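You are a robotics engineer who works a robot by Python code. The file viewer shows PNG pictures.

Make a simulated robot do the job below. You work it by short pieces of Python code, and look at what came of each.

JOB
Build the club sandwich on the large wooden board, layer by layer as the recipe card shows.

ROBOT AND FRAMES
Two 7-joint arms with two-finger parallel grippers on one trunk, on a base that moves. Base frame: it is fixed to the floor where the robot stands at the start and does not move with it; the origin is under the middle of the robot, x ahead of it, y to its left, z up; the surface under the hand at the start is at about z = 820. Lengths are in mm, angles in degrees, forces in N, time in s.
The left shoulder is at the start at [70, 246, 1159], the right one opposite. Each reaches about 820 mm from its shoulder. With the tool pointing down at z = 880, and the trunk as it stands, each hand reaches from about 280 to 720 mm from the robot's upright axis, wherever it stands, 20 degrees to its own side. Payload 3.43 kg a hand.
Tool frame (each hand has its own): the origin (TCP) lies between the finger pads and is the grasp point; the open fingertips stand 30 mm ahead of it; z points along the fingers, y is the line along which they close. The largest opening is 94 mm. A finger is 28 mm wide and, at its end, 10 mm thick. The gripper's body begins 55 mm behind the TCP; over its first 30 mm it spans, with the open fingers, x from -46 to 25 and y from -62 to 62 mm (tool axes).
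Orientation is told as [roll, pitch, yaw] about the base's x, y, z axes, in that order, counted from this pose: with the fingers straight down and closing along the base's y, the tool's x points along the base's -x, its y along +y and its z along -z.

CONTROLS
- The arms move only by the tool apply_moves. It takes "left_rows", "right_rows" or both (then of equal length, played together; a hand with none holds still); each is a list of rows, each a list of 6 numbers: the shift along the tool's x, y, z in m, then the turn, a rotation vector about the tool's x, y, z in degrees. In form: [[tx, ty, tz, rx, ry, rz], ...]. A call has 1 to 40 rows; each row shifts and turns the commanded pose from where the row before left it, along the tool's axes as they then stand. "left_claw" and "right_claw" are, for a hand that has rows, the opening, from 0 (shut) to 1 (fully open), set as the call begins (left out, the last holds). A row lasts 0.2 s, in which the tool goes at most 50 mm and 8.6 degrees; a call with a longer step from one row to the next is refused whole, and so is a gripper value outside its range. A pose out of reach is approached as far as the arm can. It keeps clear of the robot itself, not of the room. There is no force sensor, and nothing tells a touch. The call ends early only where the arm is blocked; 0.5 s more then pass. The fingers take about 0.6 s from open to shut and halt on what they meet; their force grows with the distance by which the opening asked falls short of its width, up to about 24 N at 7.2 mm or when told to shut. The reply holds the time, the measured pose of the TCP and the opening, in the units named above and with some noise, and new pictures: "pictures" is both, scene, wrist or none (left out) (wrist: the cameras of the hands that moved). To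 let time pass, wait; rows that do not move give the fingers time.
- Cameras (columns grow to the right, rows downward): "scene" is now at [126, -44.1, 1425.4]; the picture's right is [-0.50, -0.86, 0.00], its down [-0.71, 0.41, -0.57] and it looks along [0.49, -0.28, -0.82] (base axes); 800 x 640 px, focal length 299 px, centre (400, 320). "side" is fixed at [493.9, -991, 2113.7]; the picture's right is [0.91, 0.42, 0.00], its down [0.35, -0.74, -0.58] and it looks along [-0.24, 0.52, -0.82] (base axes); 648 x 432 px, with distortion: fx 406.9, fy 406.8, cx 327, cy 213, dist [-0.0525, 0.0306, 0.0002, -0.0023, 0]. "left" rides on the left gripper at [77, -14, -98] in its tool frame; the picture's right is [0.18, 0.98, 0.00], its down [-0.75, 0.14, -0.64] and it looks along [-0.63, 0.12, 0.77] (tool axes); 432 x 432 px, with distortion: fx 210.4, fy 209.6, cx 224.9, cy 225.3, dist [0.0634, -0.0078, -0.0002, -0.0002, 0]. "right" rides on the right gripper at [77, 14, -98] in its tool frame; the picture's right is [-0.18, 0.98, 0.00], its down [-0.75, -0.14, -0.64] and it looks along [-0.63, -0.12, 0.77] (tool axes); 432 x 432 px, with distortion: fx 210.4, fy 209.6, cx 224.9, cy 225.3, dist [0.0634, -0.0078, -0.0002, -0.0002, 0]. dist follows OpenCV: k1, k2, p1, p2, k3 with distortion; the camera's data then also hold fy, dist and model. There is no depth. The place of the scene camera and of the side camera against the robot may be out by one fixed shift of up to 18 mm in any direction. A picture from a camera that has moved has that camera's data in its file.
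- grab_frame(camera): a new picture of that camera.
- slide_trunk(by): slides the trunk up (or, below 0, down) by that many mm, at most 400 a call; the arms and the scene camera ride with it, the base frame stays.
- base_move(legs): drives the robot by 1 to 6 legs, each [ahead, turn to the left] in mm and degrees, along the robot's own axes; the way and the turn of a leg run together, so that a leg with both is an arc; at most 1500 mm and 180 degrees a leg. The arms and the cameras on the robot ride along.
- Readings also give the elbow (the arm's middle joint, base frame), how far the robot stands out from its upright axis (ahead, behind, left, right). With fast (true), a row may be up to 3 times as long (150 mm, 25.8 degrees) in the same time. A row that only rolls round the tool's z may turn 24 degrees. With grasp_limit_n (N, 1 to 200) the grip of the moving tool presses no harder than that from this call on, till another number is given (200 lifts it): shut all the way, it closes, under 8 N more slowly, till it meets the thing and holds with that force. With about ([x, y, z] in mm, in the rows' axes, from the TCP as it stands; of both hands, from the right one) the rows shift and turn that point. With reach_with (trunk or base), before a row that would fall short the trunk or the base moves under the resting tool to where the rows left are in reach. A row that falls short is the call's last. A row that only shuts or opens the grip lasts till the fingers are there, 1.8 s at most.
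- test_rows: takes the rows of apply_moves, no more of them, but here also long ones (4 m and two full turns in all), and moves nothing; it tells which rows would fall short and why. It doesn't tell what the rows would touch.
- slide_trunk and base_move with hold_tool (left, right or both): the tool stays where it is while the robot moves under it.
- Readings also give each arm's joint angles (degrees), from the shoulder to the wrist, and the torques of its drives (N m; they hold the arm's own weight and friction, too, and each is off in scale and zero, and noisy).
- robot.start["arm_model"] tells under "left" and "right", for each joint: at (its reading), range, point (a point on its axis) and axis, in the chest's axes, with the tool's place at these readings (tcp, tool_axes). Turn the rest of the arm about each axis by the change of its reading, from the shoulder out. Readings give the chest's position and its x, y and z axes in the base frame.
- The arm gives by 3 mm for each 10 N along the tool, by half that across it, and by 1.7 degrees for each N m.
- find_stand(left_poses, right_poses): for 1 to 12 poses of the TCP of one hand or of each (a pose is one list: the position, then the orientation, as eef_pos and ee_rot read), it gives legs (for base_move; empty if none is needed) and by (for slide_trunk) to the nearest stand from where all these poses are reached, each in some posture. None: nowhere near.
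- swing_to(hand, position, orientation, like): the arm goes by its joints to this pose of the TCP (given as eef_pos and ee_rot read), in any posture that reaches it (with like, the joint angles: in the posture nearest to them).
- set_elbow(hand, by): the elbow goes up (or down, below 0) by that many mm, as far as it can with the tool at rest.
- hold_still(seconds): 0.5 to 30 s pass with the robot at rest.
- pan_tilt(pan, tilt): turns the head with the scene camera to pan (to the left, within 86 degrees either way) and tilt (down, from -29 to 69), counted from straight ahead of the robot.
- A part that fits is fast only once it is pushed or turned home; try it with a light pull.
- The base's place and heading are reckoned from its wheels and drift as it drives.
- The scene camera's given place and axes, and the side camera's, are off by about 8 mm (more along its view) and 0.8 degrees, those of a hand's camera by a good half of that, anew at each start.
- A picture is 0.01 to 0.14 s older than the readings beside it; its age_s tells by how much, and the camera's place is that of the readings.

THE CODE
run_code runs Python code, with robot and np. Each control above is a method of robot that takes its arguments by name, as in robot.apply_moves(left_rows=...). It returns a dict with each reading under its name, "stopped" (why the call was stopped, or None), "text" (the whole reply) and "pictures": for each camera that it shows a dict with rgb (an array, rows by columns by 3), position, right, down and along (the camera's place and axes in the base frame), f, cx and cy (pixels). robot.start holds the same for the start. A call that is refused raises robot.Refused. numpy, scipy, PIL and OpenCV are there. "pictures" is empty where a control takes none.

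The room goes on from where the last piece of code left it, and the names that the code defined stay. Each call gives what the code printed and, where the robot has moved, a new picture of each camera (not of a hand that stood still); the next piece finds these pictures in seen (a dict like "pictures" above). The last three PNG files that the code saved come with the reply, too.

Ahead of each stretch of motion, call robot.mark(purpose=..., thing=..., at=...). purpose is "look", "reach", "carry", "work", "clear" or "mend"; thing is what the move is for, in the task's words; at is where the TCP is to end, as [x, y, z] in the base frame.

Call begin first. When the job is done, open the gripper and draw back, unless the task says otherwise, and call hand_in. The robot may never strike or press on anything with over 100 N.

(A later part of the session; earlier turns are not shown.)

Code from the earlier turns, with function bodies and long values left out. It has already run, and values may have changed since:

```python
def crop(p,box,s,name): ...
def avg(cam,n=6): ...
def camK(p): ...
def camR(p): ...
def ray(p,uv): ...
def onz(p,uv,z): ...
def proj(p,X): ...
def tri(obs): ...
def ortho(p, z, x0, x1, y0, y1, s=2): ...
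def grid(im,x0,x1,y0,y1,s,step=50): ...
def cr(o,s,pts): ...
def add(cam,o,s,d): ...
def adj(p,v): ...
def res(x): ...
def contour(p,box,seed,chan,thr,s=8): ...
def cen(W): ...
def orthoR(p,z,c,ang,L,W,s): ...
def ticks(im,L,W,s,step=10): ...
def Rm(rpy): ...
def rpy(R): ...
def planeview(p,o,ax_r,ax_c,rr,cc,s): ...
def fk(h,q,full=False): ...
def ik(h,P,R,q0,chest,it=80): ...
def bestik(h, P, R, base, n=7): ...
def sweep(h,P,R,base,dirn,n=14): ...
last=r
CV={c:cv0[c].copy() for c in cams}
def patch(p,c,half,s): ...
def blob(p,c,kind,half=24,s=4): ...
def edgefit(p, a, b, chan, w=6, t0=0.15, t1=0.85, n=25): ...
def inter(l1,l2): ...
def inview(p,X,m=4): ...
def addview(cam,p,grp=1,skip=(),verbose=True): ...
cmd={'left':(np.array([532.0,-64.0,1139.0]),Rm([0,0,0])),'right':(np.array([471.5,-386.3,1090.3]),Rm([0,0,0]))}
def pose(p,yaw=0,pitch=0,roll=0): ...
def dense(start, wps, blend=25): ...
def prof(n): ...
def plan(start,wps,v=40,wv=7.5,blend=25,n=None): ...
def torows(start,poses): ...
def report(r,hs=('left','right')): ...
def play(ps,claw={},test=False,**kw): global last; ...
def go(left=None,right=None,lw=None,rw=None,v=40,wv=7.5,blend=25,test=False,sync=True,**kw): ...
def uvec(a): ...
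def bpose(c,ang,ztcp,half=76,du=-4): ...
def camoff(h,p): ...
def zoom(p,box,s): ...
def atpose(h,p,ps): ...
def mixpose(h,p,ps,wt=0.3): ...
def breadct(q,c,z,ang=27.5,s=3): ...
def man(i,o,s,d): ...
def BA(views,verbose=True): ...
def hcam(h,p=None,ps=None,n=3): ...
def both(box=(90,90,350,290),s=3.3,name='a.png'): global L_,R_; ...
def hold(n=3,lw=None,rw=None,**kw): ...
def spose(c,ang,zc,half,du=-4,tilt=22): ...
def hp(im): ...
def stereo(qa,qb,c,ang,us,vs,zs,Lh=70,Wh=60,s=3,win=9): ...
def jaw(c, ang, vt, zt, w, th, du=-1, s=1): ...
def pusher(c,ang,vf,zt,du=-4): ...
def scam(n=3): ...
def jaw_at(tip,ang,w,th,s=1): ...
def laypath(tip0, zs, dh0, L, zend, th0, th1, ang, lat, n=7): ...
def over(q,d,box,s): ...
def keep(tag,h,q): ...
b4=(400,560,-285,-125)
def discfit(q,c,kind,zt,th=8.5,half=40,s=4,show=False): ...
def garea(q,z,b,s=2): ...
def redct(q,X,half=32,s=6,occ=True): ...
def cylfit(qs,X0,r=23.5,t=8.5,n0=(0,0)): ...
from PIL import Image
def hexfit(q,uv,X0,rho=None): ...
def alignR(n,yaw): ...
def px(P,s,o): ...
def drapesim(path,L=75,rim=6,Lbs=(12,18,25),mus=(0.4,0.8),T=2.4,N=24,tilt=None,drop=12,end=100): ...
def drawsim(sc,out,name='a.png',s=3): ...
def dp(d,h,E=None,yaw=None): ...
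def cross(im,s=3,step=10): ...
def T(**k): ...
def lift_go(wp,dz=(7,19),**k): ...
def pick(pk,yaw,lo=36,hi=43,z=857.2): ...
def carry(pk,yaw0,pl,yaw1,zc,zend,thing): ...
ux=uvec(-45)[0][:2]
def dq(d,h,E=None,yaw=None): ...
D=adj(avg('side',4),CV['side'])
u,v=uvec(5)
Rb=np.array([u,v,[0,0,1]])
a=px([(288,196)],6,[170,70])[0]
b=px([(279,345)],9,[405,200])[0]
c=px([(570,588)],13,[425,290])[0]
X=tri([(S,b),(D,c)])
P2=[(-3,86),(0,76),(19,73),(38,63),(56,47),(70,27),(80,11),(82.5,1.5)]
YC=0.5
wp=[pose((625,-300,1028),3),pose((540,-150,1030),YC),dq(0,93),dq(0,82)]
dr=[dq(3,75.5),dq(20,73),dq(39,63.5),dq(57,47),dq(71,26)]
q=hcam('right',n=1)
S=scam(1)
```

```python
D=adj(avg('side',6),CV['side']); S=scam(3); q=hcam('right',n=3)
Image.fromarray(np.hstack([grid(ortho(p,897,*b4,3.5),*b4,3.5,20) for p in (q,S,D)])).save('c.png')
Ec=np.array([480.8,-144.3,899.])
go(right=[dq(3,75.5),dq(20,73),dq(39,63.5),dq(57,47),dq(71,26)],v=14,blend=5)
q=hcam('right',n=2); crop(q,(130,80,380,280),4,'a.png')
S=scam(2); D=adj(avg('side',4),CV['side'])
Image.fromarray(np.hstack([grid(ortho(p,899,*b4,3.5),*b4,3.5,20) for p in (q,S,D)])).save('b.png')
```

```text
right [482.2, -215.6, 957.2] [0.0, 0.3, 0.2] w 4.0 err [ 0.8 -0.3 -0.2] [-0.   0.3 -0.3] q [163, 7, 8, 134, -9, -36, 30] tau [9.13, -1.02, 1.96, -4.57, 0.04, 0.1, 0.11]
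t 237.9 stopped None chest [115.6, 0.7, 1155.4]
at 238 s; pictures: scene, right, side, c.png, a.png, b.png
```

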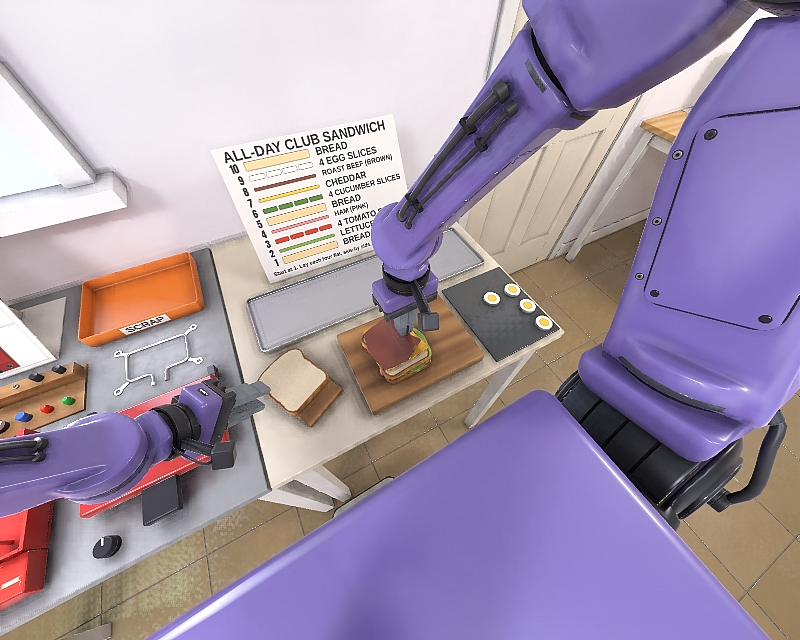

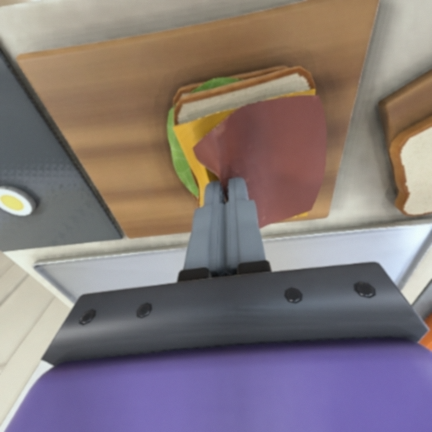

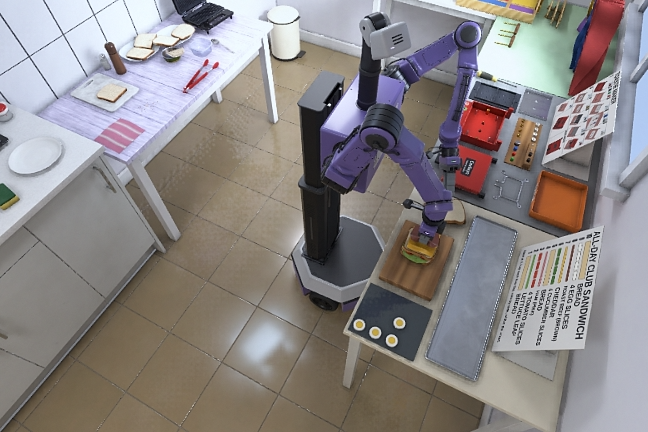

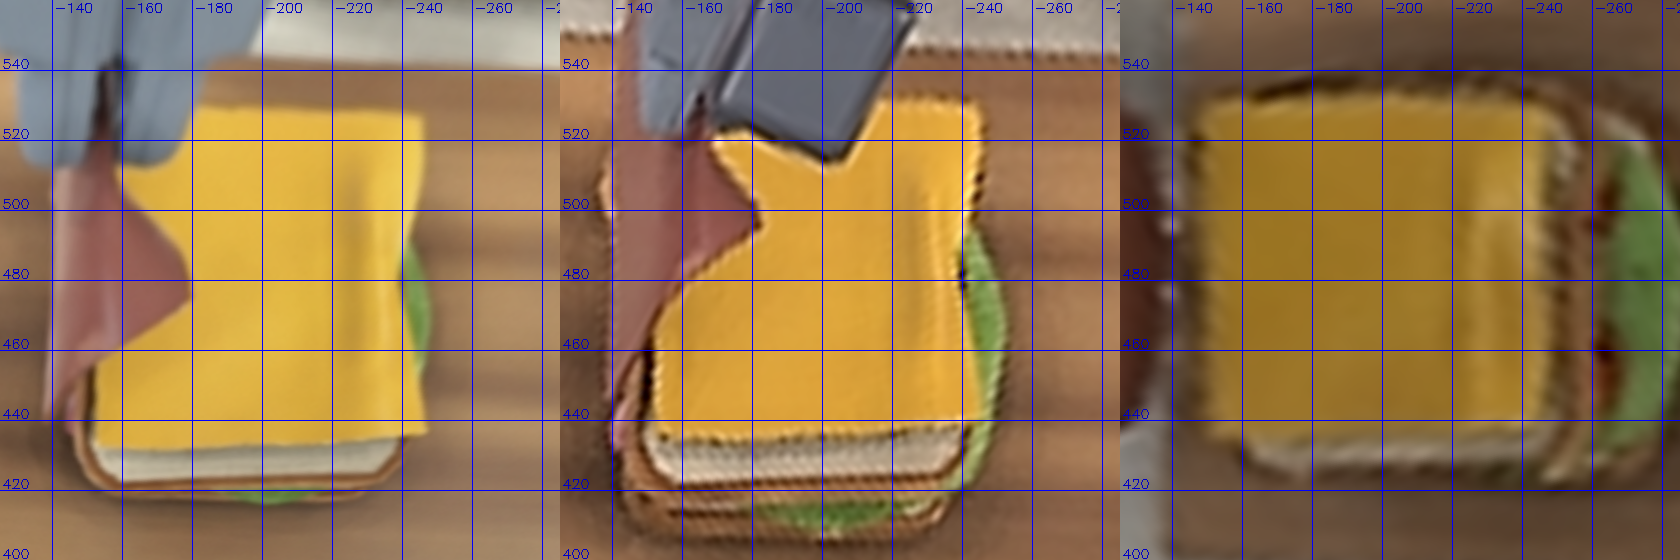

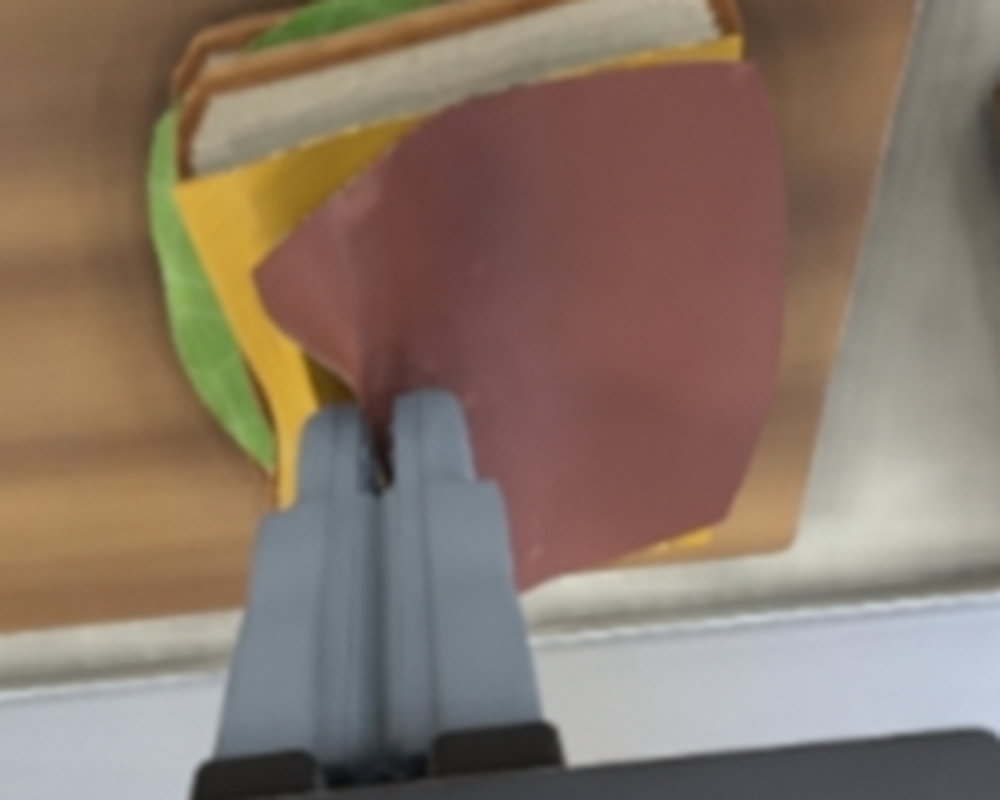

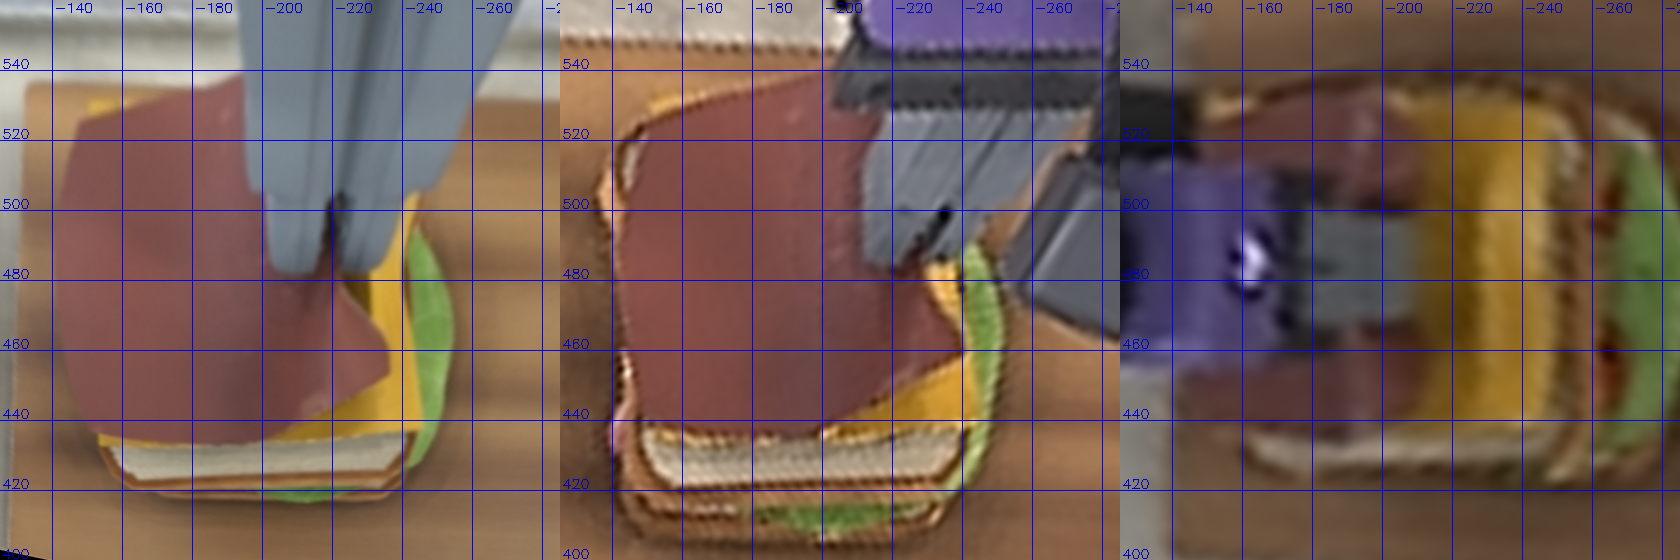

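```python
go(right=[dq(82,14),dq(85.5,6),dq(84,-0.8)],v=8,blend=4)
q=hcam('right',n=2); crop(q,(130,100,330,280),4.5,'a.png')
robot.mark(purpose='clear',thing='roast beef',at=list(dq(92,30)[0]))
play({'right':[dq(88,-1),dq(92,-0.8),dq(93,4),dq(93,16)]},{'right':26},grasp_limit_n=200)
q=hcam('right',n=2); crop(q,(130,100,330,280),4.5,'b.png')
```

```text
right [481.9, -228.2, 930.9] [0.0, 0.2, 0.2] w 4.0 err [0.4 0.1 0.3] [-0.   0.2 -0.3] q [158, 7, 5, 134, -12, -30, 28] tau [8.96, -1.18, 2.18, -4.4, -0.01, 0.15, 0.11]
t 239.5 stopped None chest [115.3, 0.8, 1155.4]
right [482.5, -238.1, 947.9] [0.0, 0.2, 0.2] w 26.0 err [ 0.9 -0.8  0.5] [-0.   0.2 -0.3] q [161, 9, 4, 134, -11, -34, 27] tau [9.34, -0.8, 2.14, -4.65, 0.16, -0.02, 0.14]
t 240.8 stopped None chest [115.2, 0.8, 1155.4]
at 241 s; pictures: scene, right, side, a.png, b.png
```

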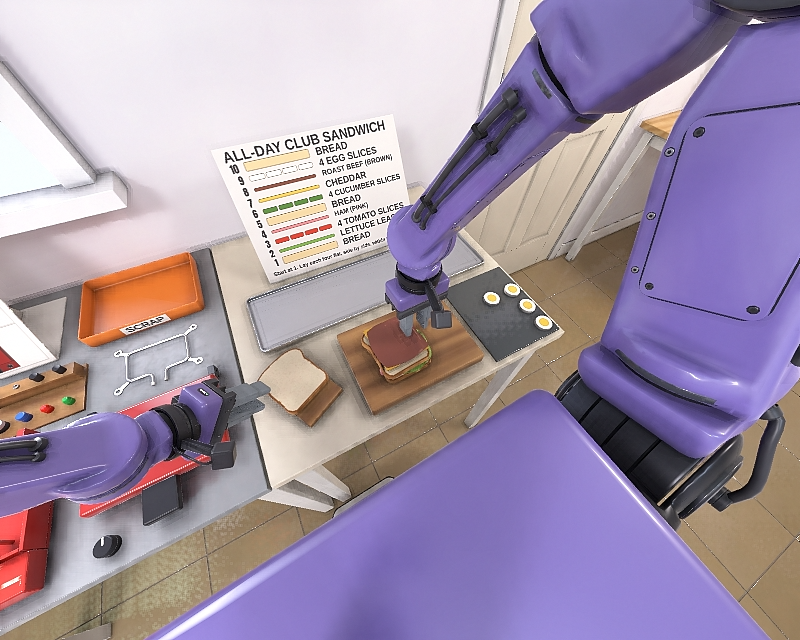

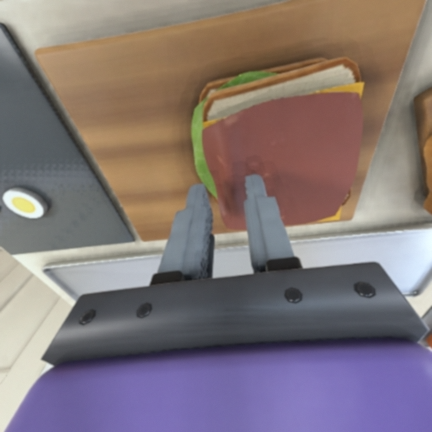

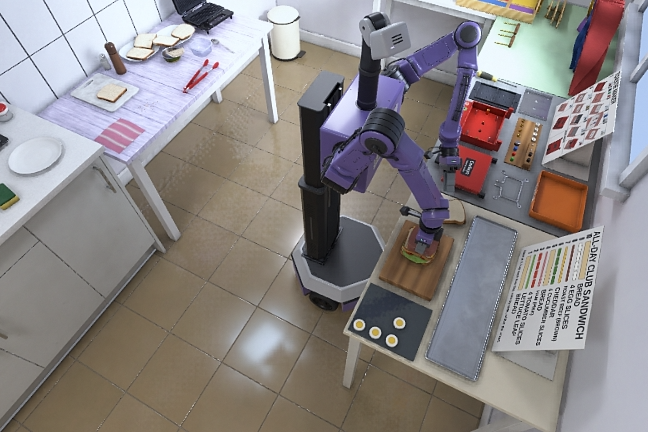

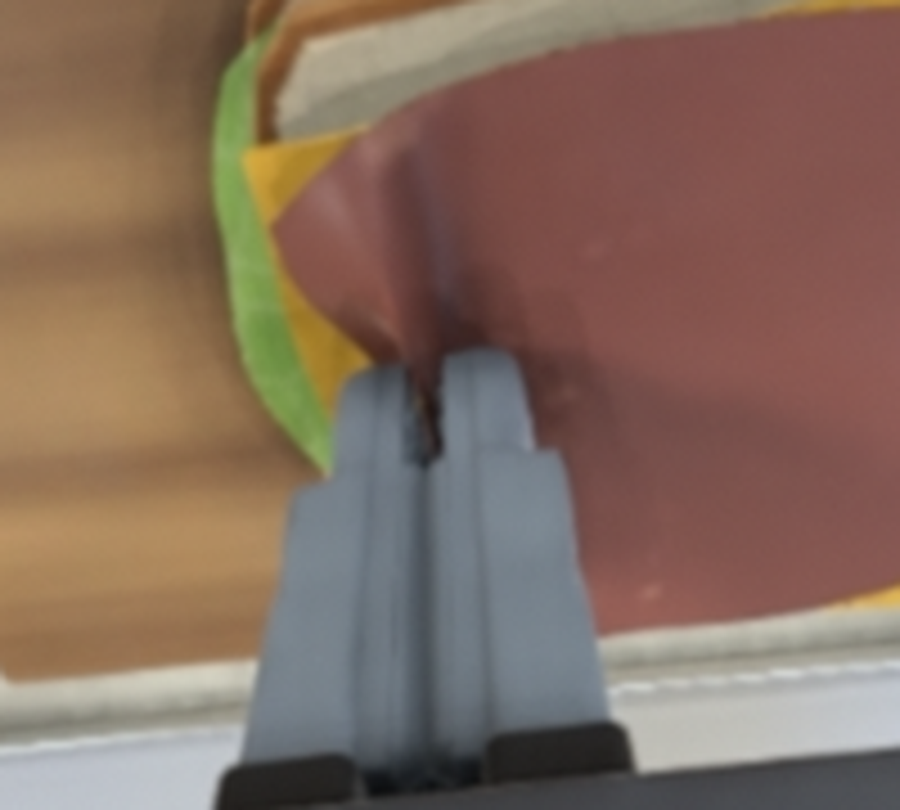

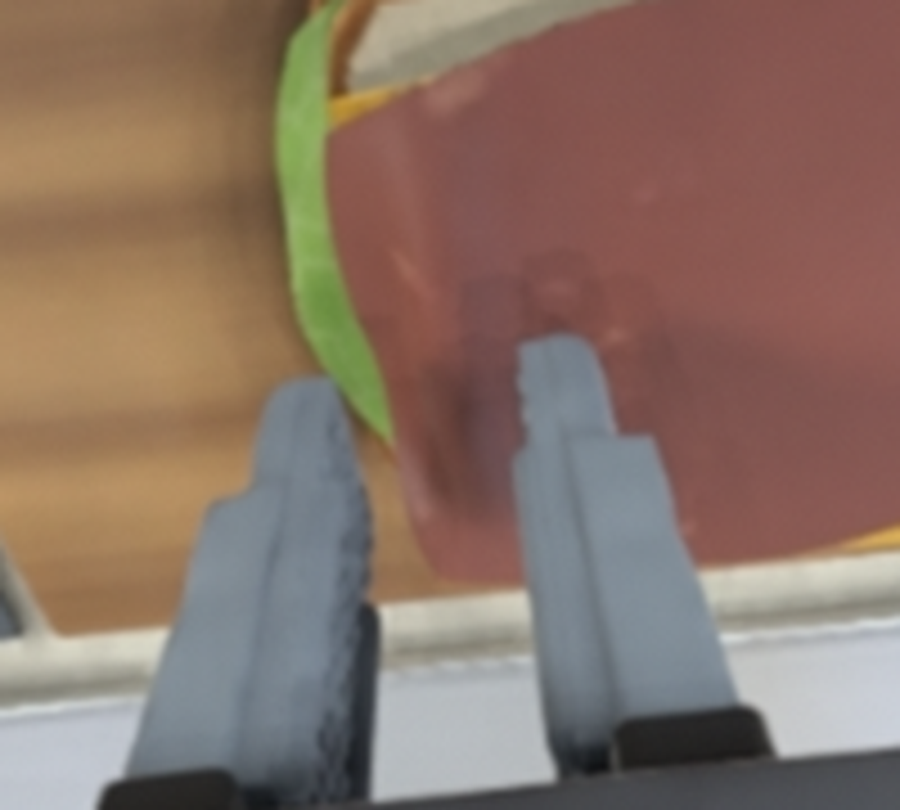

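```python
c=np.array([505,-482.7])
robot.mark(purpose='reach',thing='egg slice',at=[*c,857.3])
wp=[pose((488,-275,962),-8),pose((503,-440,940),-42),pose((*c,912),-45),pose((*c,886),-45)]
assert 'every row' in go(right=wp,v=45,wv=8,test=True)
go(right=wp,v=45,wv=8,rw=48)
q=hcam('right',n=3); f=discfit(q,c,'w',832); print(f, discfit(q,c,'e',832))
for c_ in [(501.3,-546.2),(445.3,-544)]:
    try: print(discfit(q,c_,'e',832))
    except Exception as e: print(e)
S=scam(4); D=adj(avg('side',6),CV['side']); crop(q,(100,90,340,290),3.5,'c.png')
Image.fromarray(np.hstack([grid(ortho(p,899,*b4,4),*b4,4,20) for p in (S,D)])).save('b.png'); crop(S,(340,300,450,400),7,'a.png')
```

```text
9 rows: every row is in reach
right [505.9, -483.5, 887.1] [0.1, 0.2, -45.2] w 48.1 err [ 0.9 -0.8  1.1] [ 0.2  0.1 -0.2] q [149, 29, -27, 110, -6, -35, 29] tau [10.97, -9.13, 1.86, -4.69, 0.01, 0.15, 0.09]
t 243.1 stopped None chest [115.4, 0.9, 1155.7]
(array([ 504.72594251, -481.21087089,   18.92972332]), np.float64(0.22131949846408716), 60) (array([ 504.67571509, -481.11397248,   10.92721119]), np.float64(0.06431198514751646), 60)
(array([ 500.58855496, -545.68480327,   12.75815442]), np.float64(0.04513346830562348), 9)
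(array([ 445.01205895, -543.03891122,   11.05385428]), np.float64(0.08176751739246946), 60)
at 243 s; pictures: scene, right, side, c.png, b.png, a.png
```

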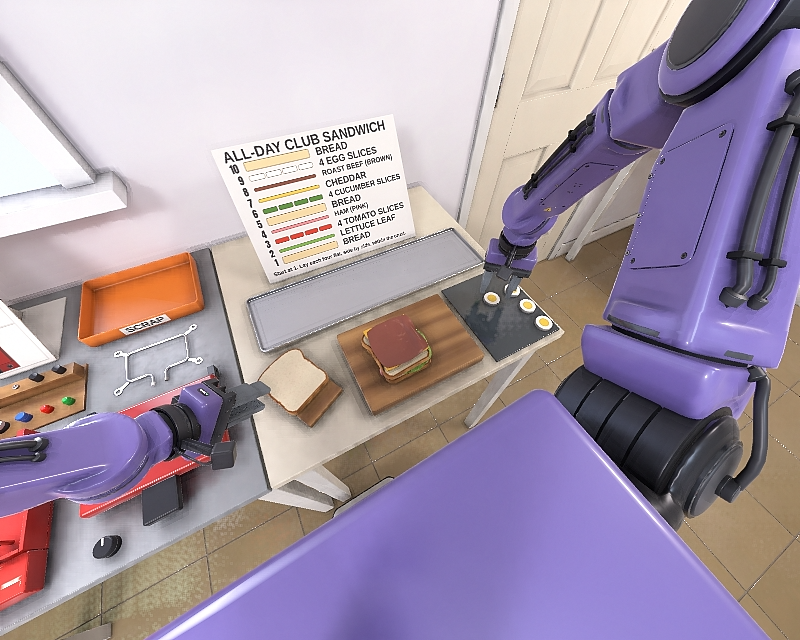

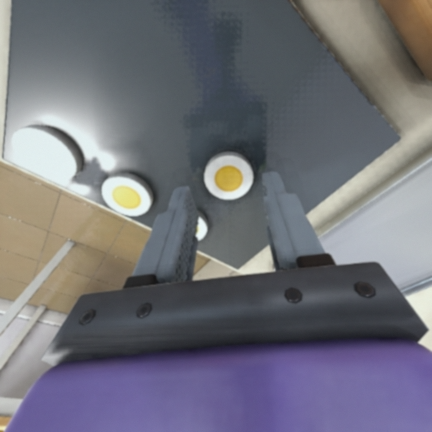

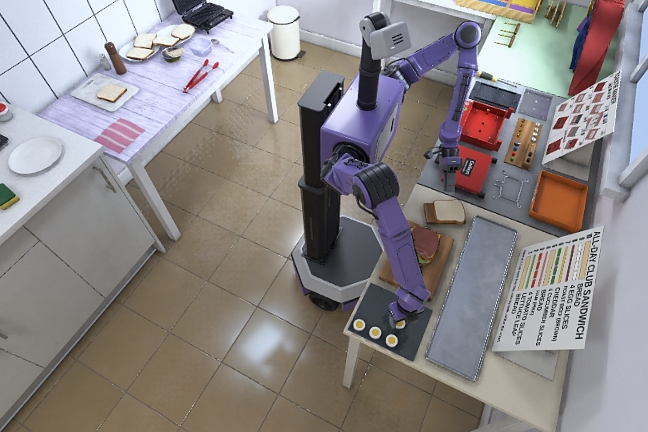

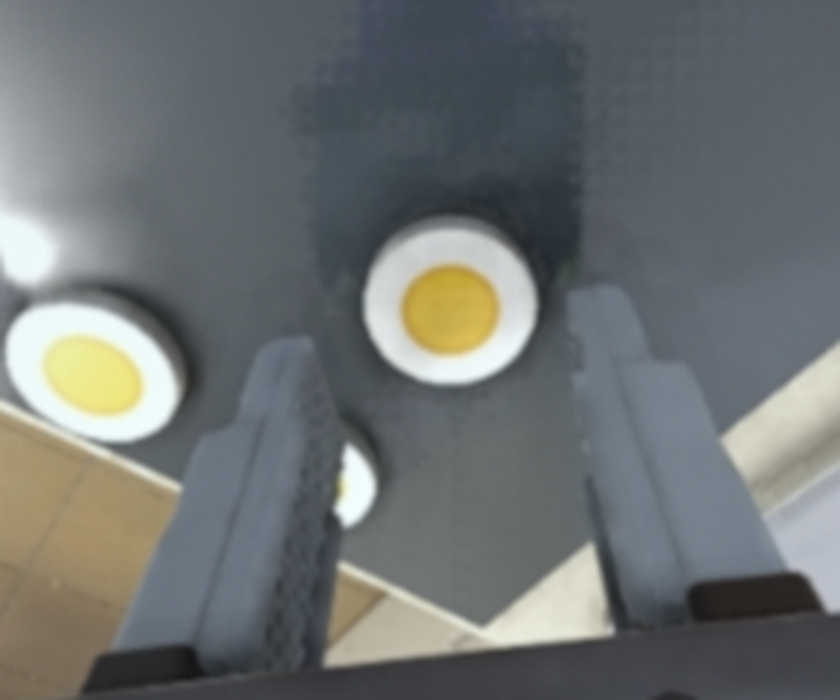

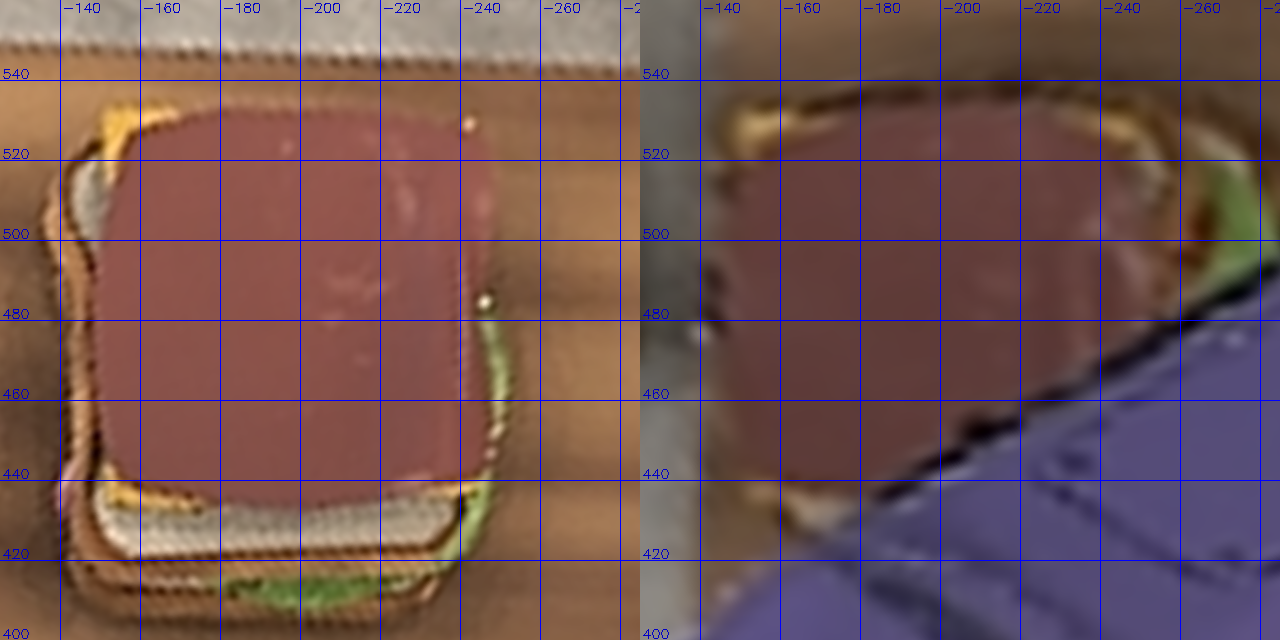

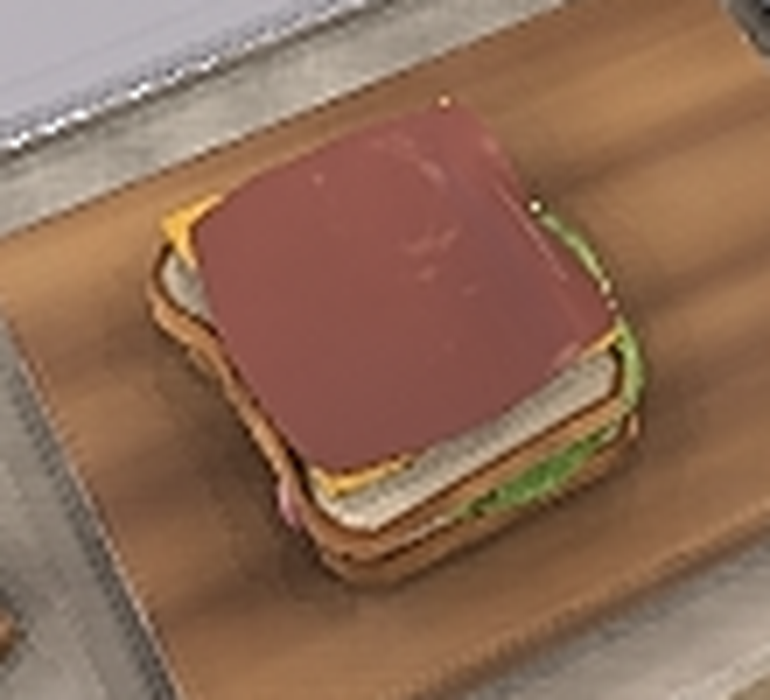

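```python
def pick(pk,yaw,lo=35,hi=43,z=857.0,lim=3):
    go(right=[pose((*pk,z),yaw)],v=18)
    play({'right':[cmd['right']]},{'right':0},grasp_limit_n=lim)
    assert lo<last['right_grip_width']<hi
pk=np.array([504.9,-481.6]); pick(pk,-45)
carry(pk,-45,(506,-176.5),-45,968,939,'egg slice')
q=hcam('right',n=4); S=scam(3); D=adj(avg('side',4),CV['side']); crop(q,(70,20,340,270),3.6,'a.png')
X0=cmd['right'][0]+[0,0,-25.3]; print(discfit(q,X0[:2],'e',X0[2]))
stereo(q,S,(481,-200),0,[-35,-20,-5],[35,20,5,-10,-25,-37],np.arange(888,915,1.),win=7)
Image.fromarray(np.hstack([grid(ortho(p,899,*b4,3.5),*b4,3.5,20) for p in (q,S,D)])).save('b.png')
```

```text
right [505.2, -484.0, 856.9] [0.1, 0.0, -45.2] w 48.1 err [ 0.3 -2.4 -0.1] [ 0.1 -0.1 -0.2] q [143, 30, -25, 108, -7, -31, 28] tau [11.34, -8.18, 1.79, -4.07, 0.03, 0.13, 0.07]
t 244.0 stopped None chest [115.3, 0.7, 1155.7]
right [505.5, -484.2, 856.6] [0.1, 0.0, -45.2] w 37.0 err [ 0.6 -2.6 -0.4] [ 0.1 -0.1 -0.2] q [143, 31, -25, 108, -7, -31, 28] tau [10.43, -8.0, 2.21, -4.43, 0.06, 0.01, 0.11]
t 245.1 stopped None chest [115.5, 0.7, 1155.7]
13 rows: every row is in reach
right [507.6, -177.2, 939.2] [-0.2, 0.0, -45.2] w 37.0 err [ 1.6 -0.7  0.2] [-0.1  0.1 -0.2] q [157, -7, 10, 127, 13, -34, 63] tau [10.58, 1.95, 0.45, -4.98, 0.16, 0.02, 0.09]
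t 248.1 stopped None chest [113.5, 0.9, 1154.5]
(array([ 505.48283685, -176.38931089,   11.01292526]), np.float64(0.055629489878242566), 60)
u -35 ['897(0.5)', '897(0.6)', '902(0.4)', '894(0.4)', '903(0.6)', '902(0.4)']
u -20 ['908(0.1)', '914(0.2)', '899(0.6)', '903(0.6)', '907(0.6)', '899(0.6)']
u -5 ['914(0.6)', '914(0.6)', '902(0.3)', '896(0.6)', '913(0.3)', '901(0.5)']
at 248 s; pictures: scene, right, side, a.png, b.png
```

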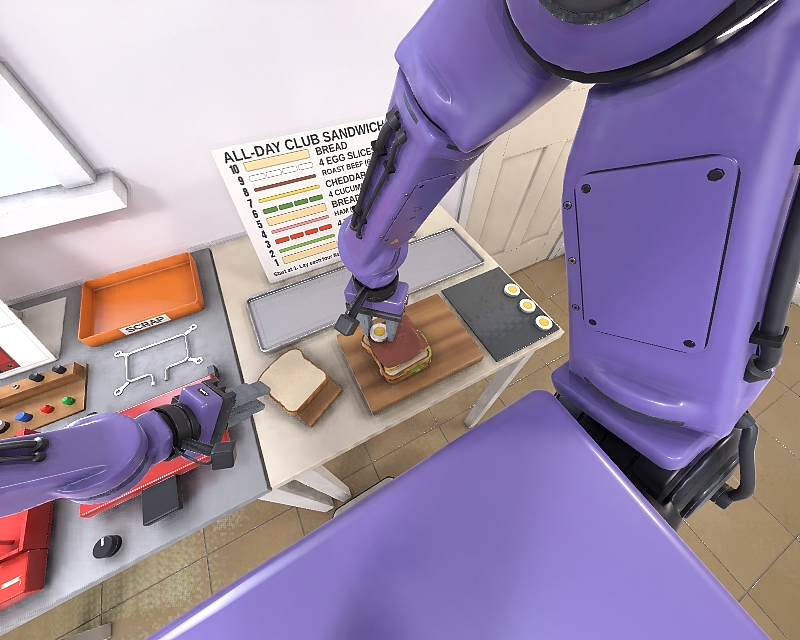

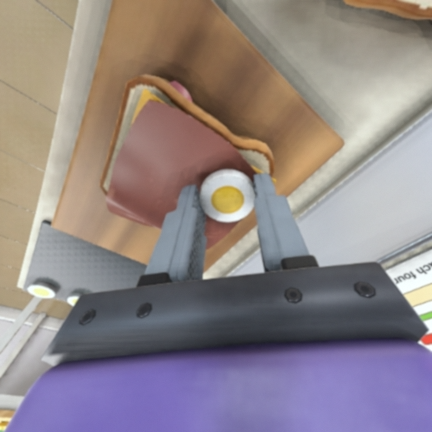

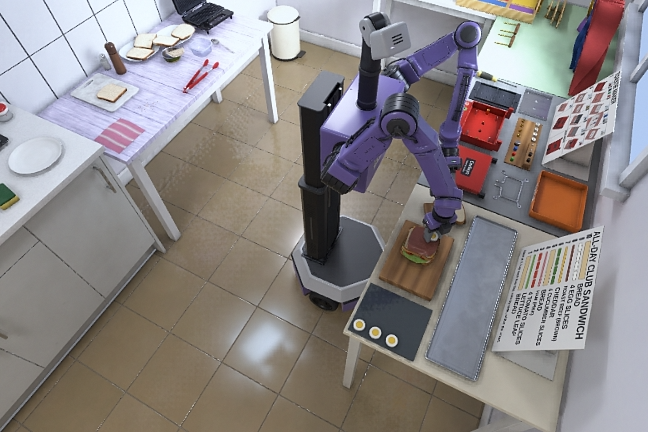

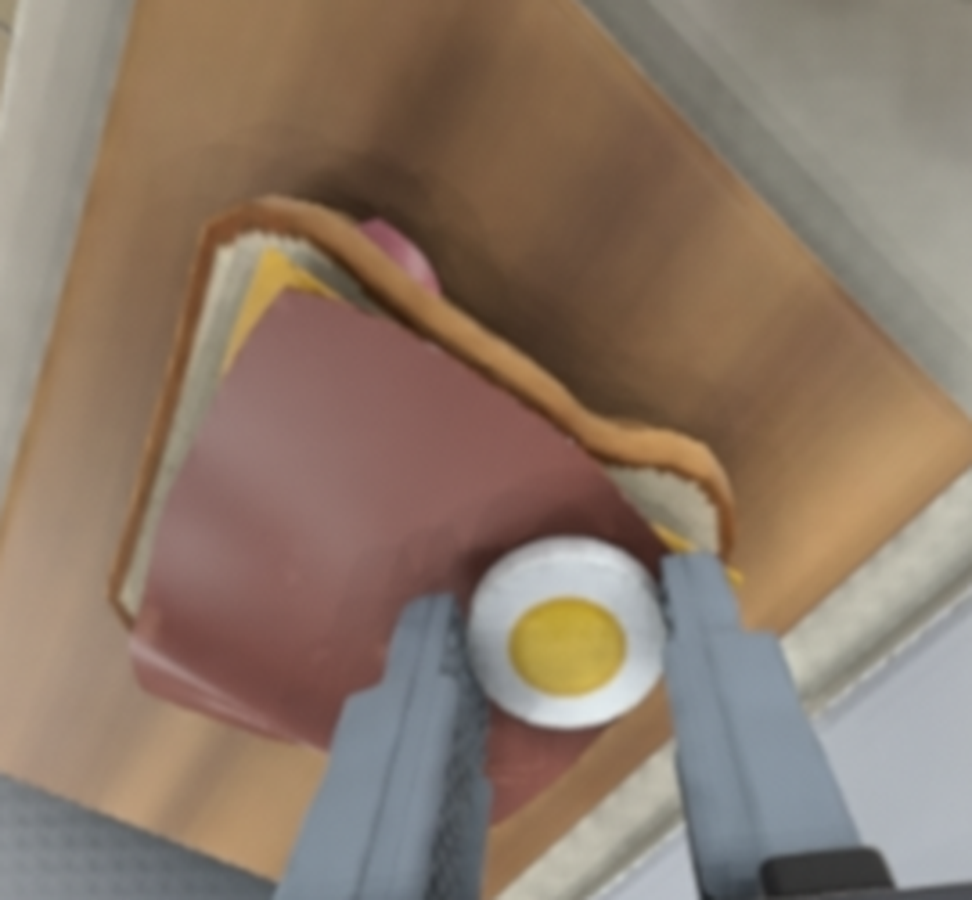

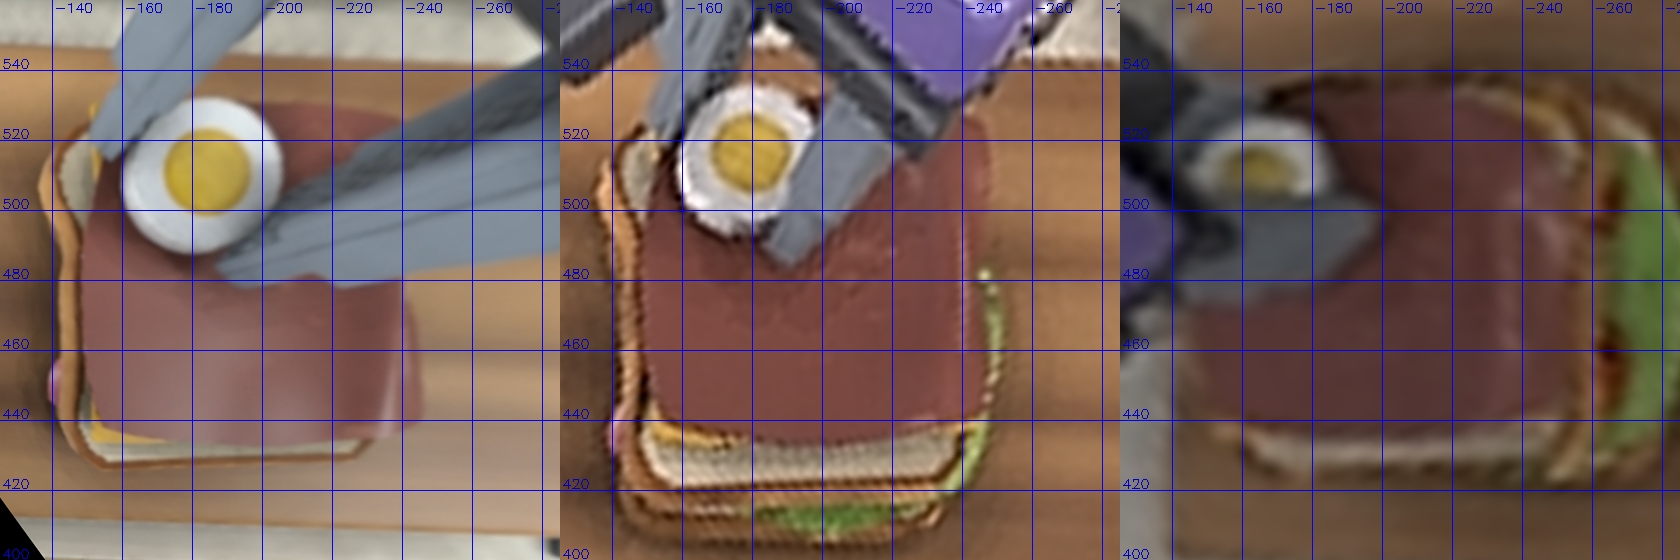

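```python
play({'right':[pose((505.6,-176.2,934.5),-45),pose((505.6,-176.2,932.0),-45)]})
robot.mark(purpose='clear',thing='egg slice',at=[505.6,-176.2,955])
play({'right':[cmd['right']]},{'right':45},grasp_limit_n=200)
c=np.array([501,-546.])
robot.mark(purpose='reach',thing='egg slice',at=[*c,857])
play({'right':lift_go([pose((505,-215,972),-45),pose((502,-470,945),-45),pose((*c,912),-45),pose((*c,886),-45)],v=46,blend=22)},{'right':47})
q=hcam('right',n=3); f=discfit(q,c,'e',832); print(f)
S=scam(4); crop(q,(100,90,340,290),3.5,'c.png')
print(discfit(S,(507,-177),'e',906.5))
Image.fromarray(grid(ortho(S,899,*b4,4),*b4,4,20)).save('b.png')
```

```text
right [506.9, -176.3, 932.6] [-0.2, 0.1, -45.2] w 37.0 err [ 1.3 -0.1  0.6] [-0.1  0.2 -0.2] q [156, -7, 10, 127, 12, -33, 62] tau [10.07, 1.79, 0.46, -4.85, 0.02, 0.14, 0.03]
t 248.7 stopped None chest [113.6, 0.7, 1154.5]
right [507.0, -176.5, 932.6] [-0.2, 0.1, -45.2] w 45.1 err [ 1.4 -0.3  0.6] [-0.1  0.2 -0.2] q [156, -7, 10, 127, 12, -33, 62] tau [10.21, 1.78, 0.47, -4.76, 0.09, 0.07, 0.07]
t 249.4 stopped None chest [113.5, 0.6, 1154.5]
13 rows: every row is in reach
right [499.9, -545.5, 886.1] [-0.1, 0.0, -45.1] w 47.2 err [-1.1  0.5  0.1] [-0.1  0.1 -0.1] q [149, 36, -31, 101, -7, -41, 25] tau [10.2, -10.97, 2.19, -5.1, -0.02, 0.11, 0.12]
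t 252.8 stopped None chest [113.5, 0.6, 1154.9]
(array([ 503.11528086, -545.14187554,   10.93275168]), np.float64(0.08308335431758707), 60)
(array([ 508.02185709, -176.4536534 ,   11.03928168]), np.float64(0.370604360956059), 60)
at 253 s; pictures: scene, right, side, c.png, b.png
```

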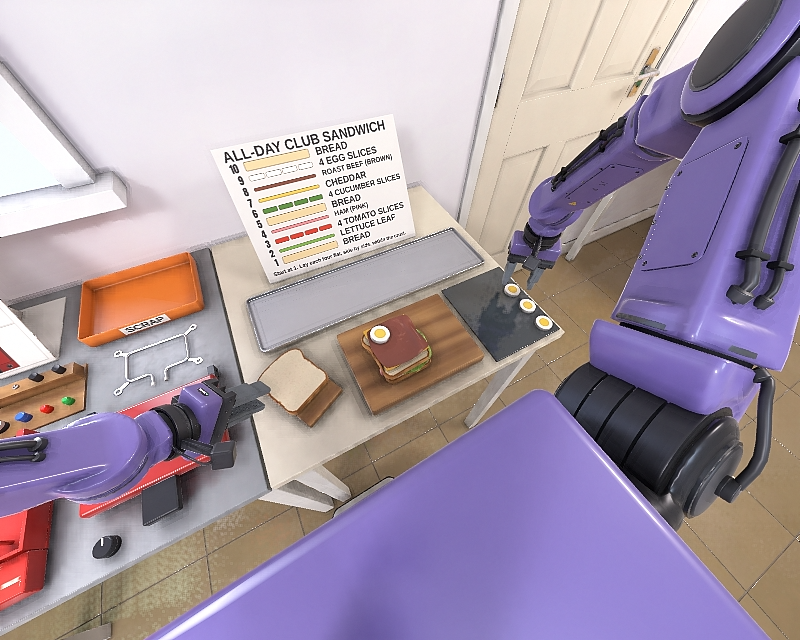

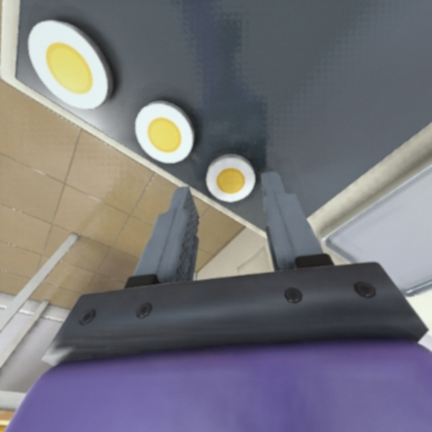

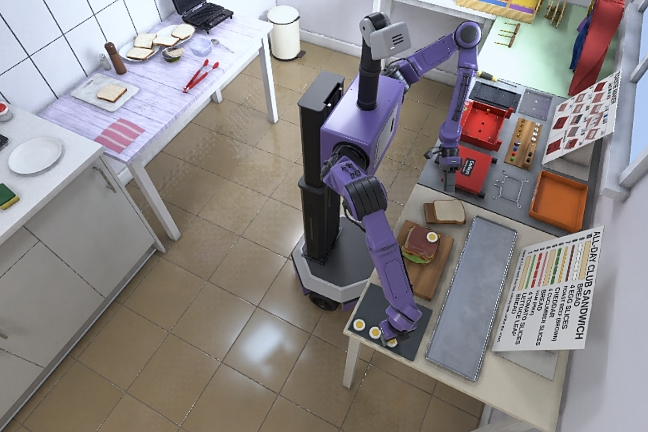

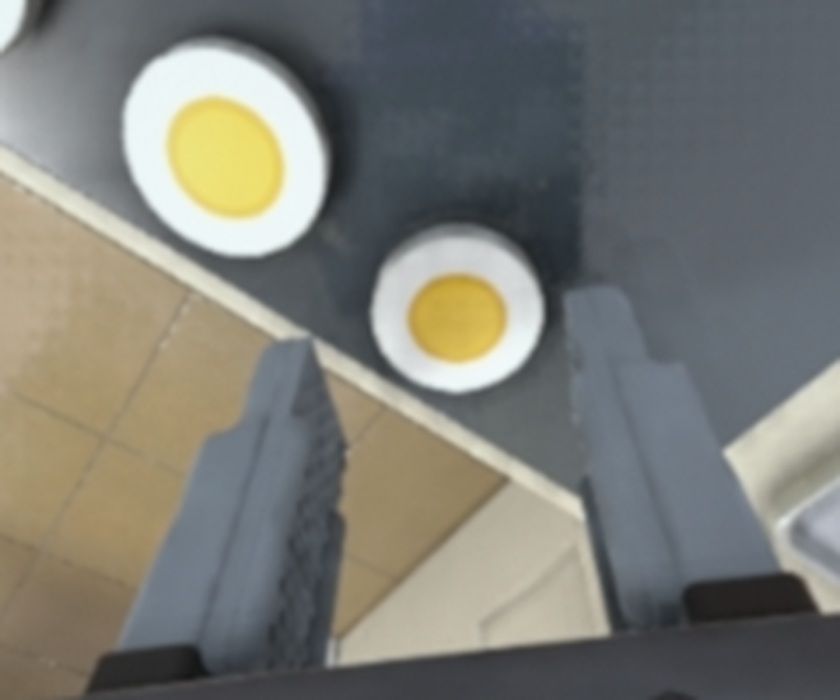

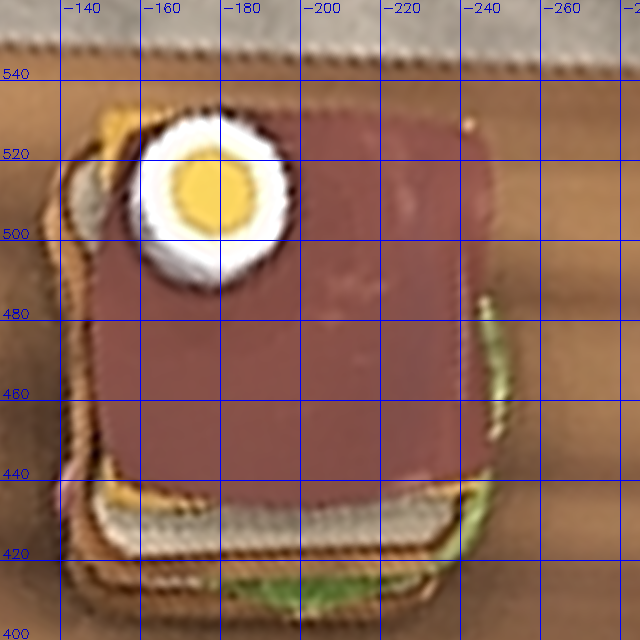

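```python
pk=f[0][:2]; pick(pk,-45)
pl=np.array([456.3,-218.6])
carry(pk,-45,pl,-45,970,934,'egg slice')
play({'right':[pose((*pl,z),-45) for z in (931.8,930.6,931.5,933)]})
robot.mark(purpose='clear',thing='egg slice',at=[*pl,955])
play({'right':[cmd['right']]},{'right':45},grasp_limit_n=200)
q=hcam('right',n=2); crop(q,(70,60,340,290),3.6,'a.png')
c=np.array([445.5,-543.5])
robot.mark(purpose='reach',thing='egg slice',at=[*(c+3.5*ux),857])
play({'right':lift_go([pose((462,-255,972),-45),pose((455,-470,945),-45),pose((*(c+3.5*ux),912),-45),pose((*(c+3.5*ux),886),-45)],v=46,blend=22)},{'right':47})
q=hcam('right',n=3); f=discfit(q,c,'e',832); print(f)
S=scam(4); crop(q,(100,90,340,290),3.5,'c.png')
print(discfit(S,(507,-177),'e',906.5),discfit(S,(457,-218),'e',906.5))
Image.fromarray(grid(ortho(S,899,*b4,4),*b4,4,20)).save('b.png')
```

```text
right [502.7, -544.9, 858.5] [-0.3, 0.1, -45.2] w 47.2 err [-0.4  0.2  1.5] [-0.1  0.3 -0.2] q [144, 38, -28, 99, -8, -37, 24] tau [10.05, -9.54, 2.37, -4.98, 0.01, 0.12, 0.1]
t 253.8 stopped None chest [113.4, 0.6, 1154.9]
right [502.8, -544.9, 858.7] [-0.2, 0.1, -45.2] w 36.8 err [-0.3  0.2  1.7] [-0.1  0.2 -0.2] q [144, 38, -28, 99, -8, -37, 24] tau [10.19, -9.58, 2.3, -4.88, 0.1, 0.06, 0.11]
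t 255.4 stopped None chest [113.4, 0.5, 1154.9]
14 rows: every row is in reach
right [458.1, -219.2, 933.9] [-0.2, 0.1, -45.2] w 36.8 err [ 1.8 -0.6 -0.1] [-0.1  0.2 -0.2] q [162, -3, 5, 139, 10, -27, 55] tau [8.52, 0.32, 0.71, -4.24, 0.06, 0.06, 0.07]
t 258.7 stopped None chest [114.0, 0.8, 1155.1]
right [456.9, -219.5, 933.3] [-0.2, 0.1, -45.2] w 36.8 err [ 0.6 -0.9  0.3] [-0.1  0.2 -0.2] q [162, -3, 5, 139, 10, -27, 55] tau [8.89, 1.14, 0.47, -4.13, 0.03, 0.05, 0.08]
t 260.2 stopped None chest [113.8, 0.9, 1155.1]
right [457.1, -219.6, 933.2] [-0.2, 0.1, -45.2] w 44.9 err [ 0.8 -1.   0.2] [-0.1  0.2 -0.2] q [162, -3, 5, 139, 10, -27, 55] tau [8.17, 1.02, 0.8, -4.12, 0.09, 0.09, 0.11]
t 260.7 stopped None chest [113.8, 0.9, 1155.1]
12 rows: every row is in reach
right [447.6, -546.6, 886.9] [-0.1, 0.2, -45.1] w 47.1 err [-0.4 -0.6  0.9] [ 0.1  0.2 -0.1] q [157, 36, -39, 110, -11, -36, 21] tau [7.85, -11.94, 2.75, -4.51, 0.02, 0.09, 0.1]
t 263.8 stopped None chest [114.0, 0.7, 1154.8]
(array([ 445.31365736, -541.68702444,   10.83281712]), np.float64(0.08180042588315928), 60)
(array([ 507.54090177, -176.43128053,   10.82002935]), np.float64(0.42427234945302583), 60) (array([ 457.47429317, -216.25586272,   11.17922331]), np.float64(0.3120494038920256), 60)
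at 264 s; pictures: scene, right, side, a.png, c.png, b.png
```

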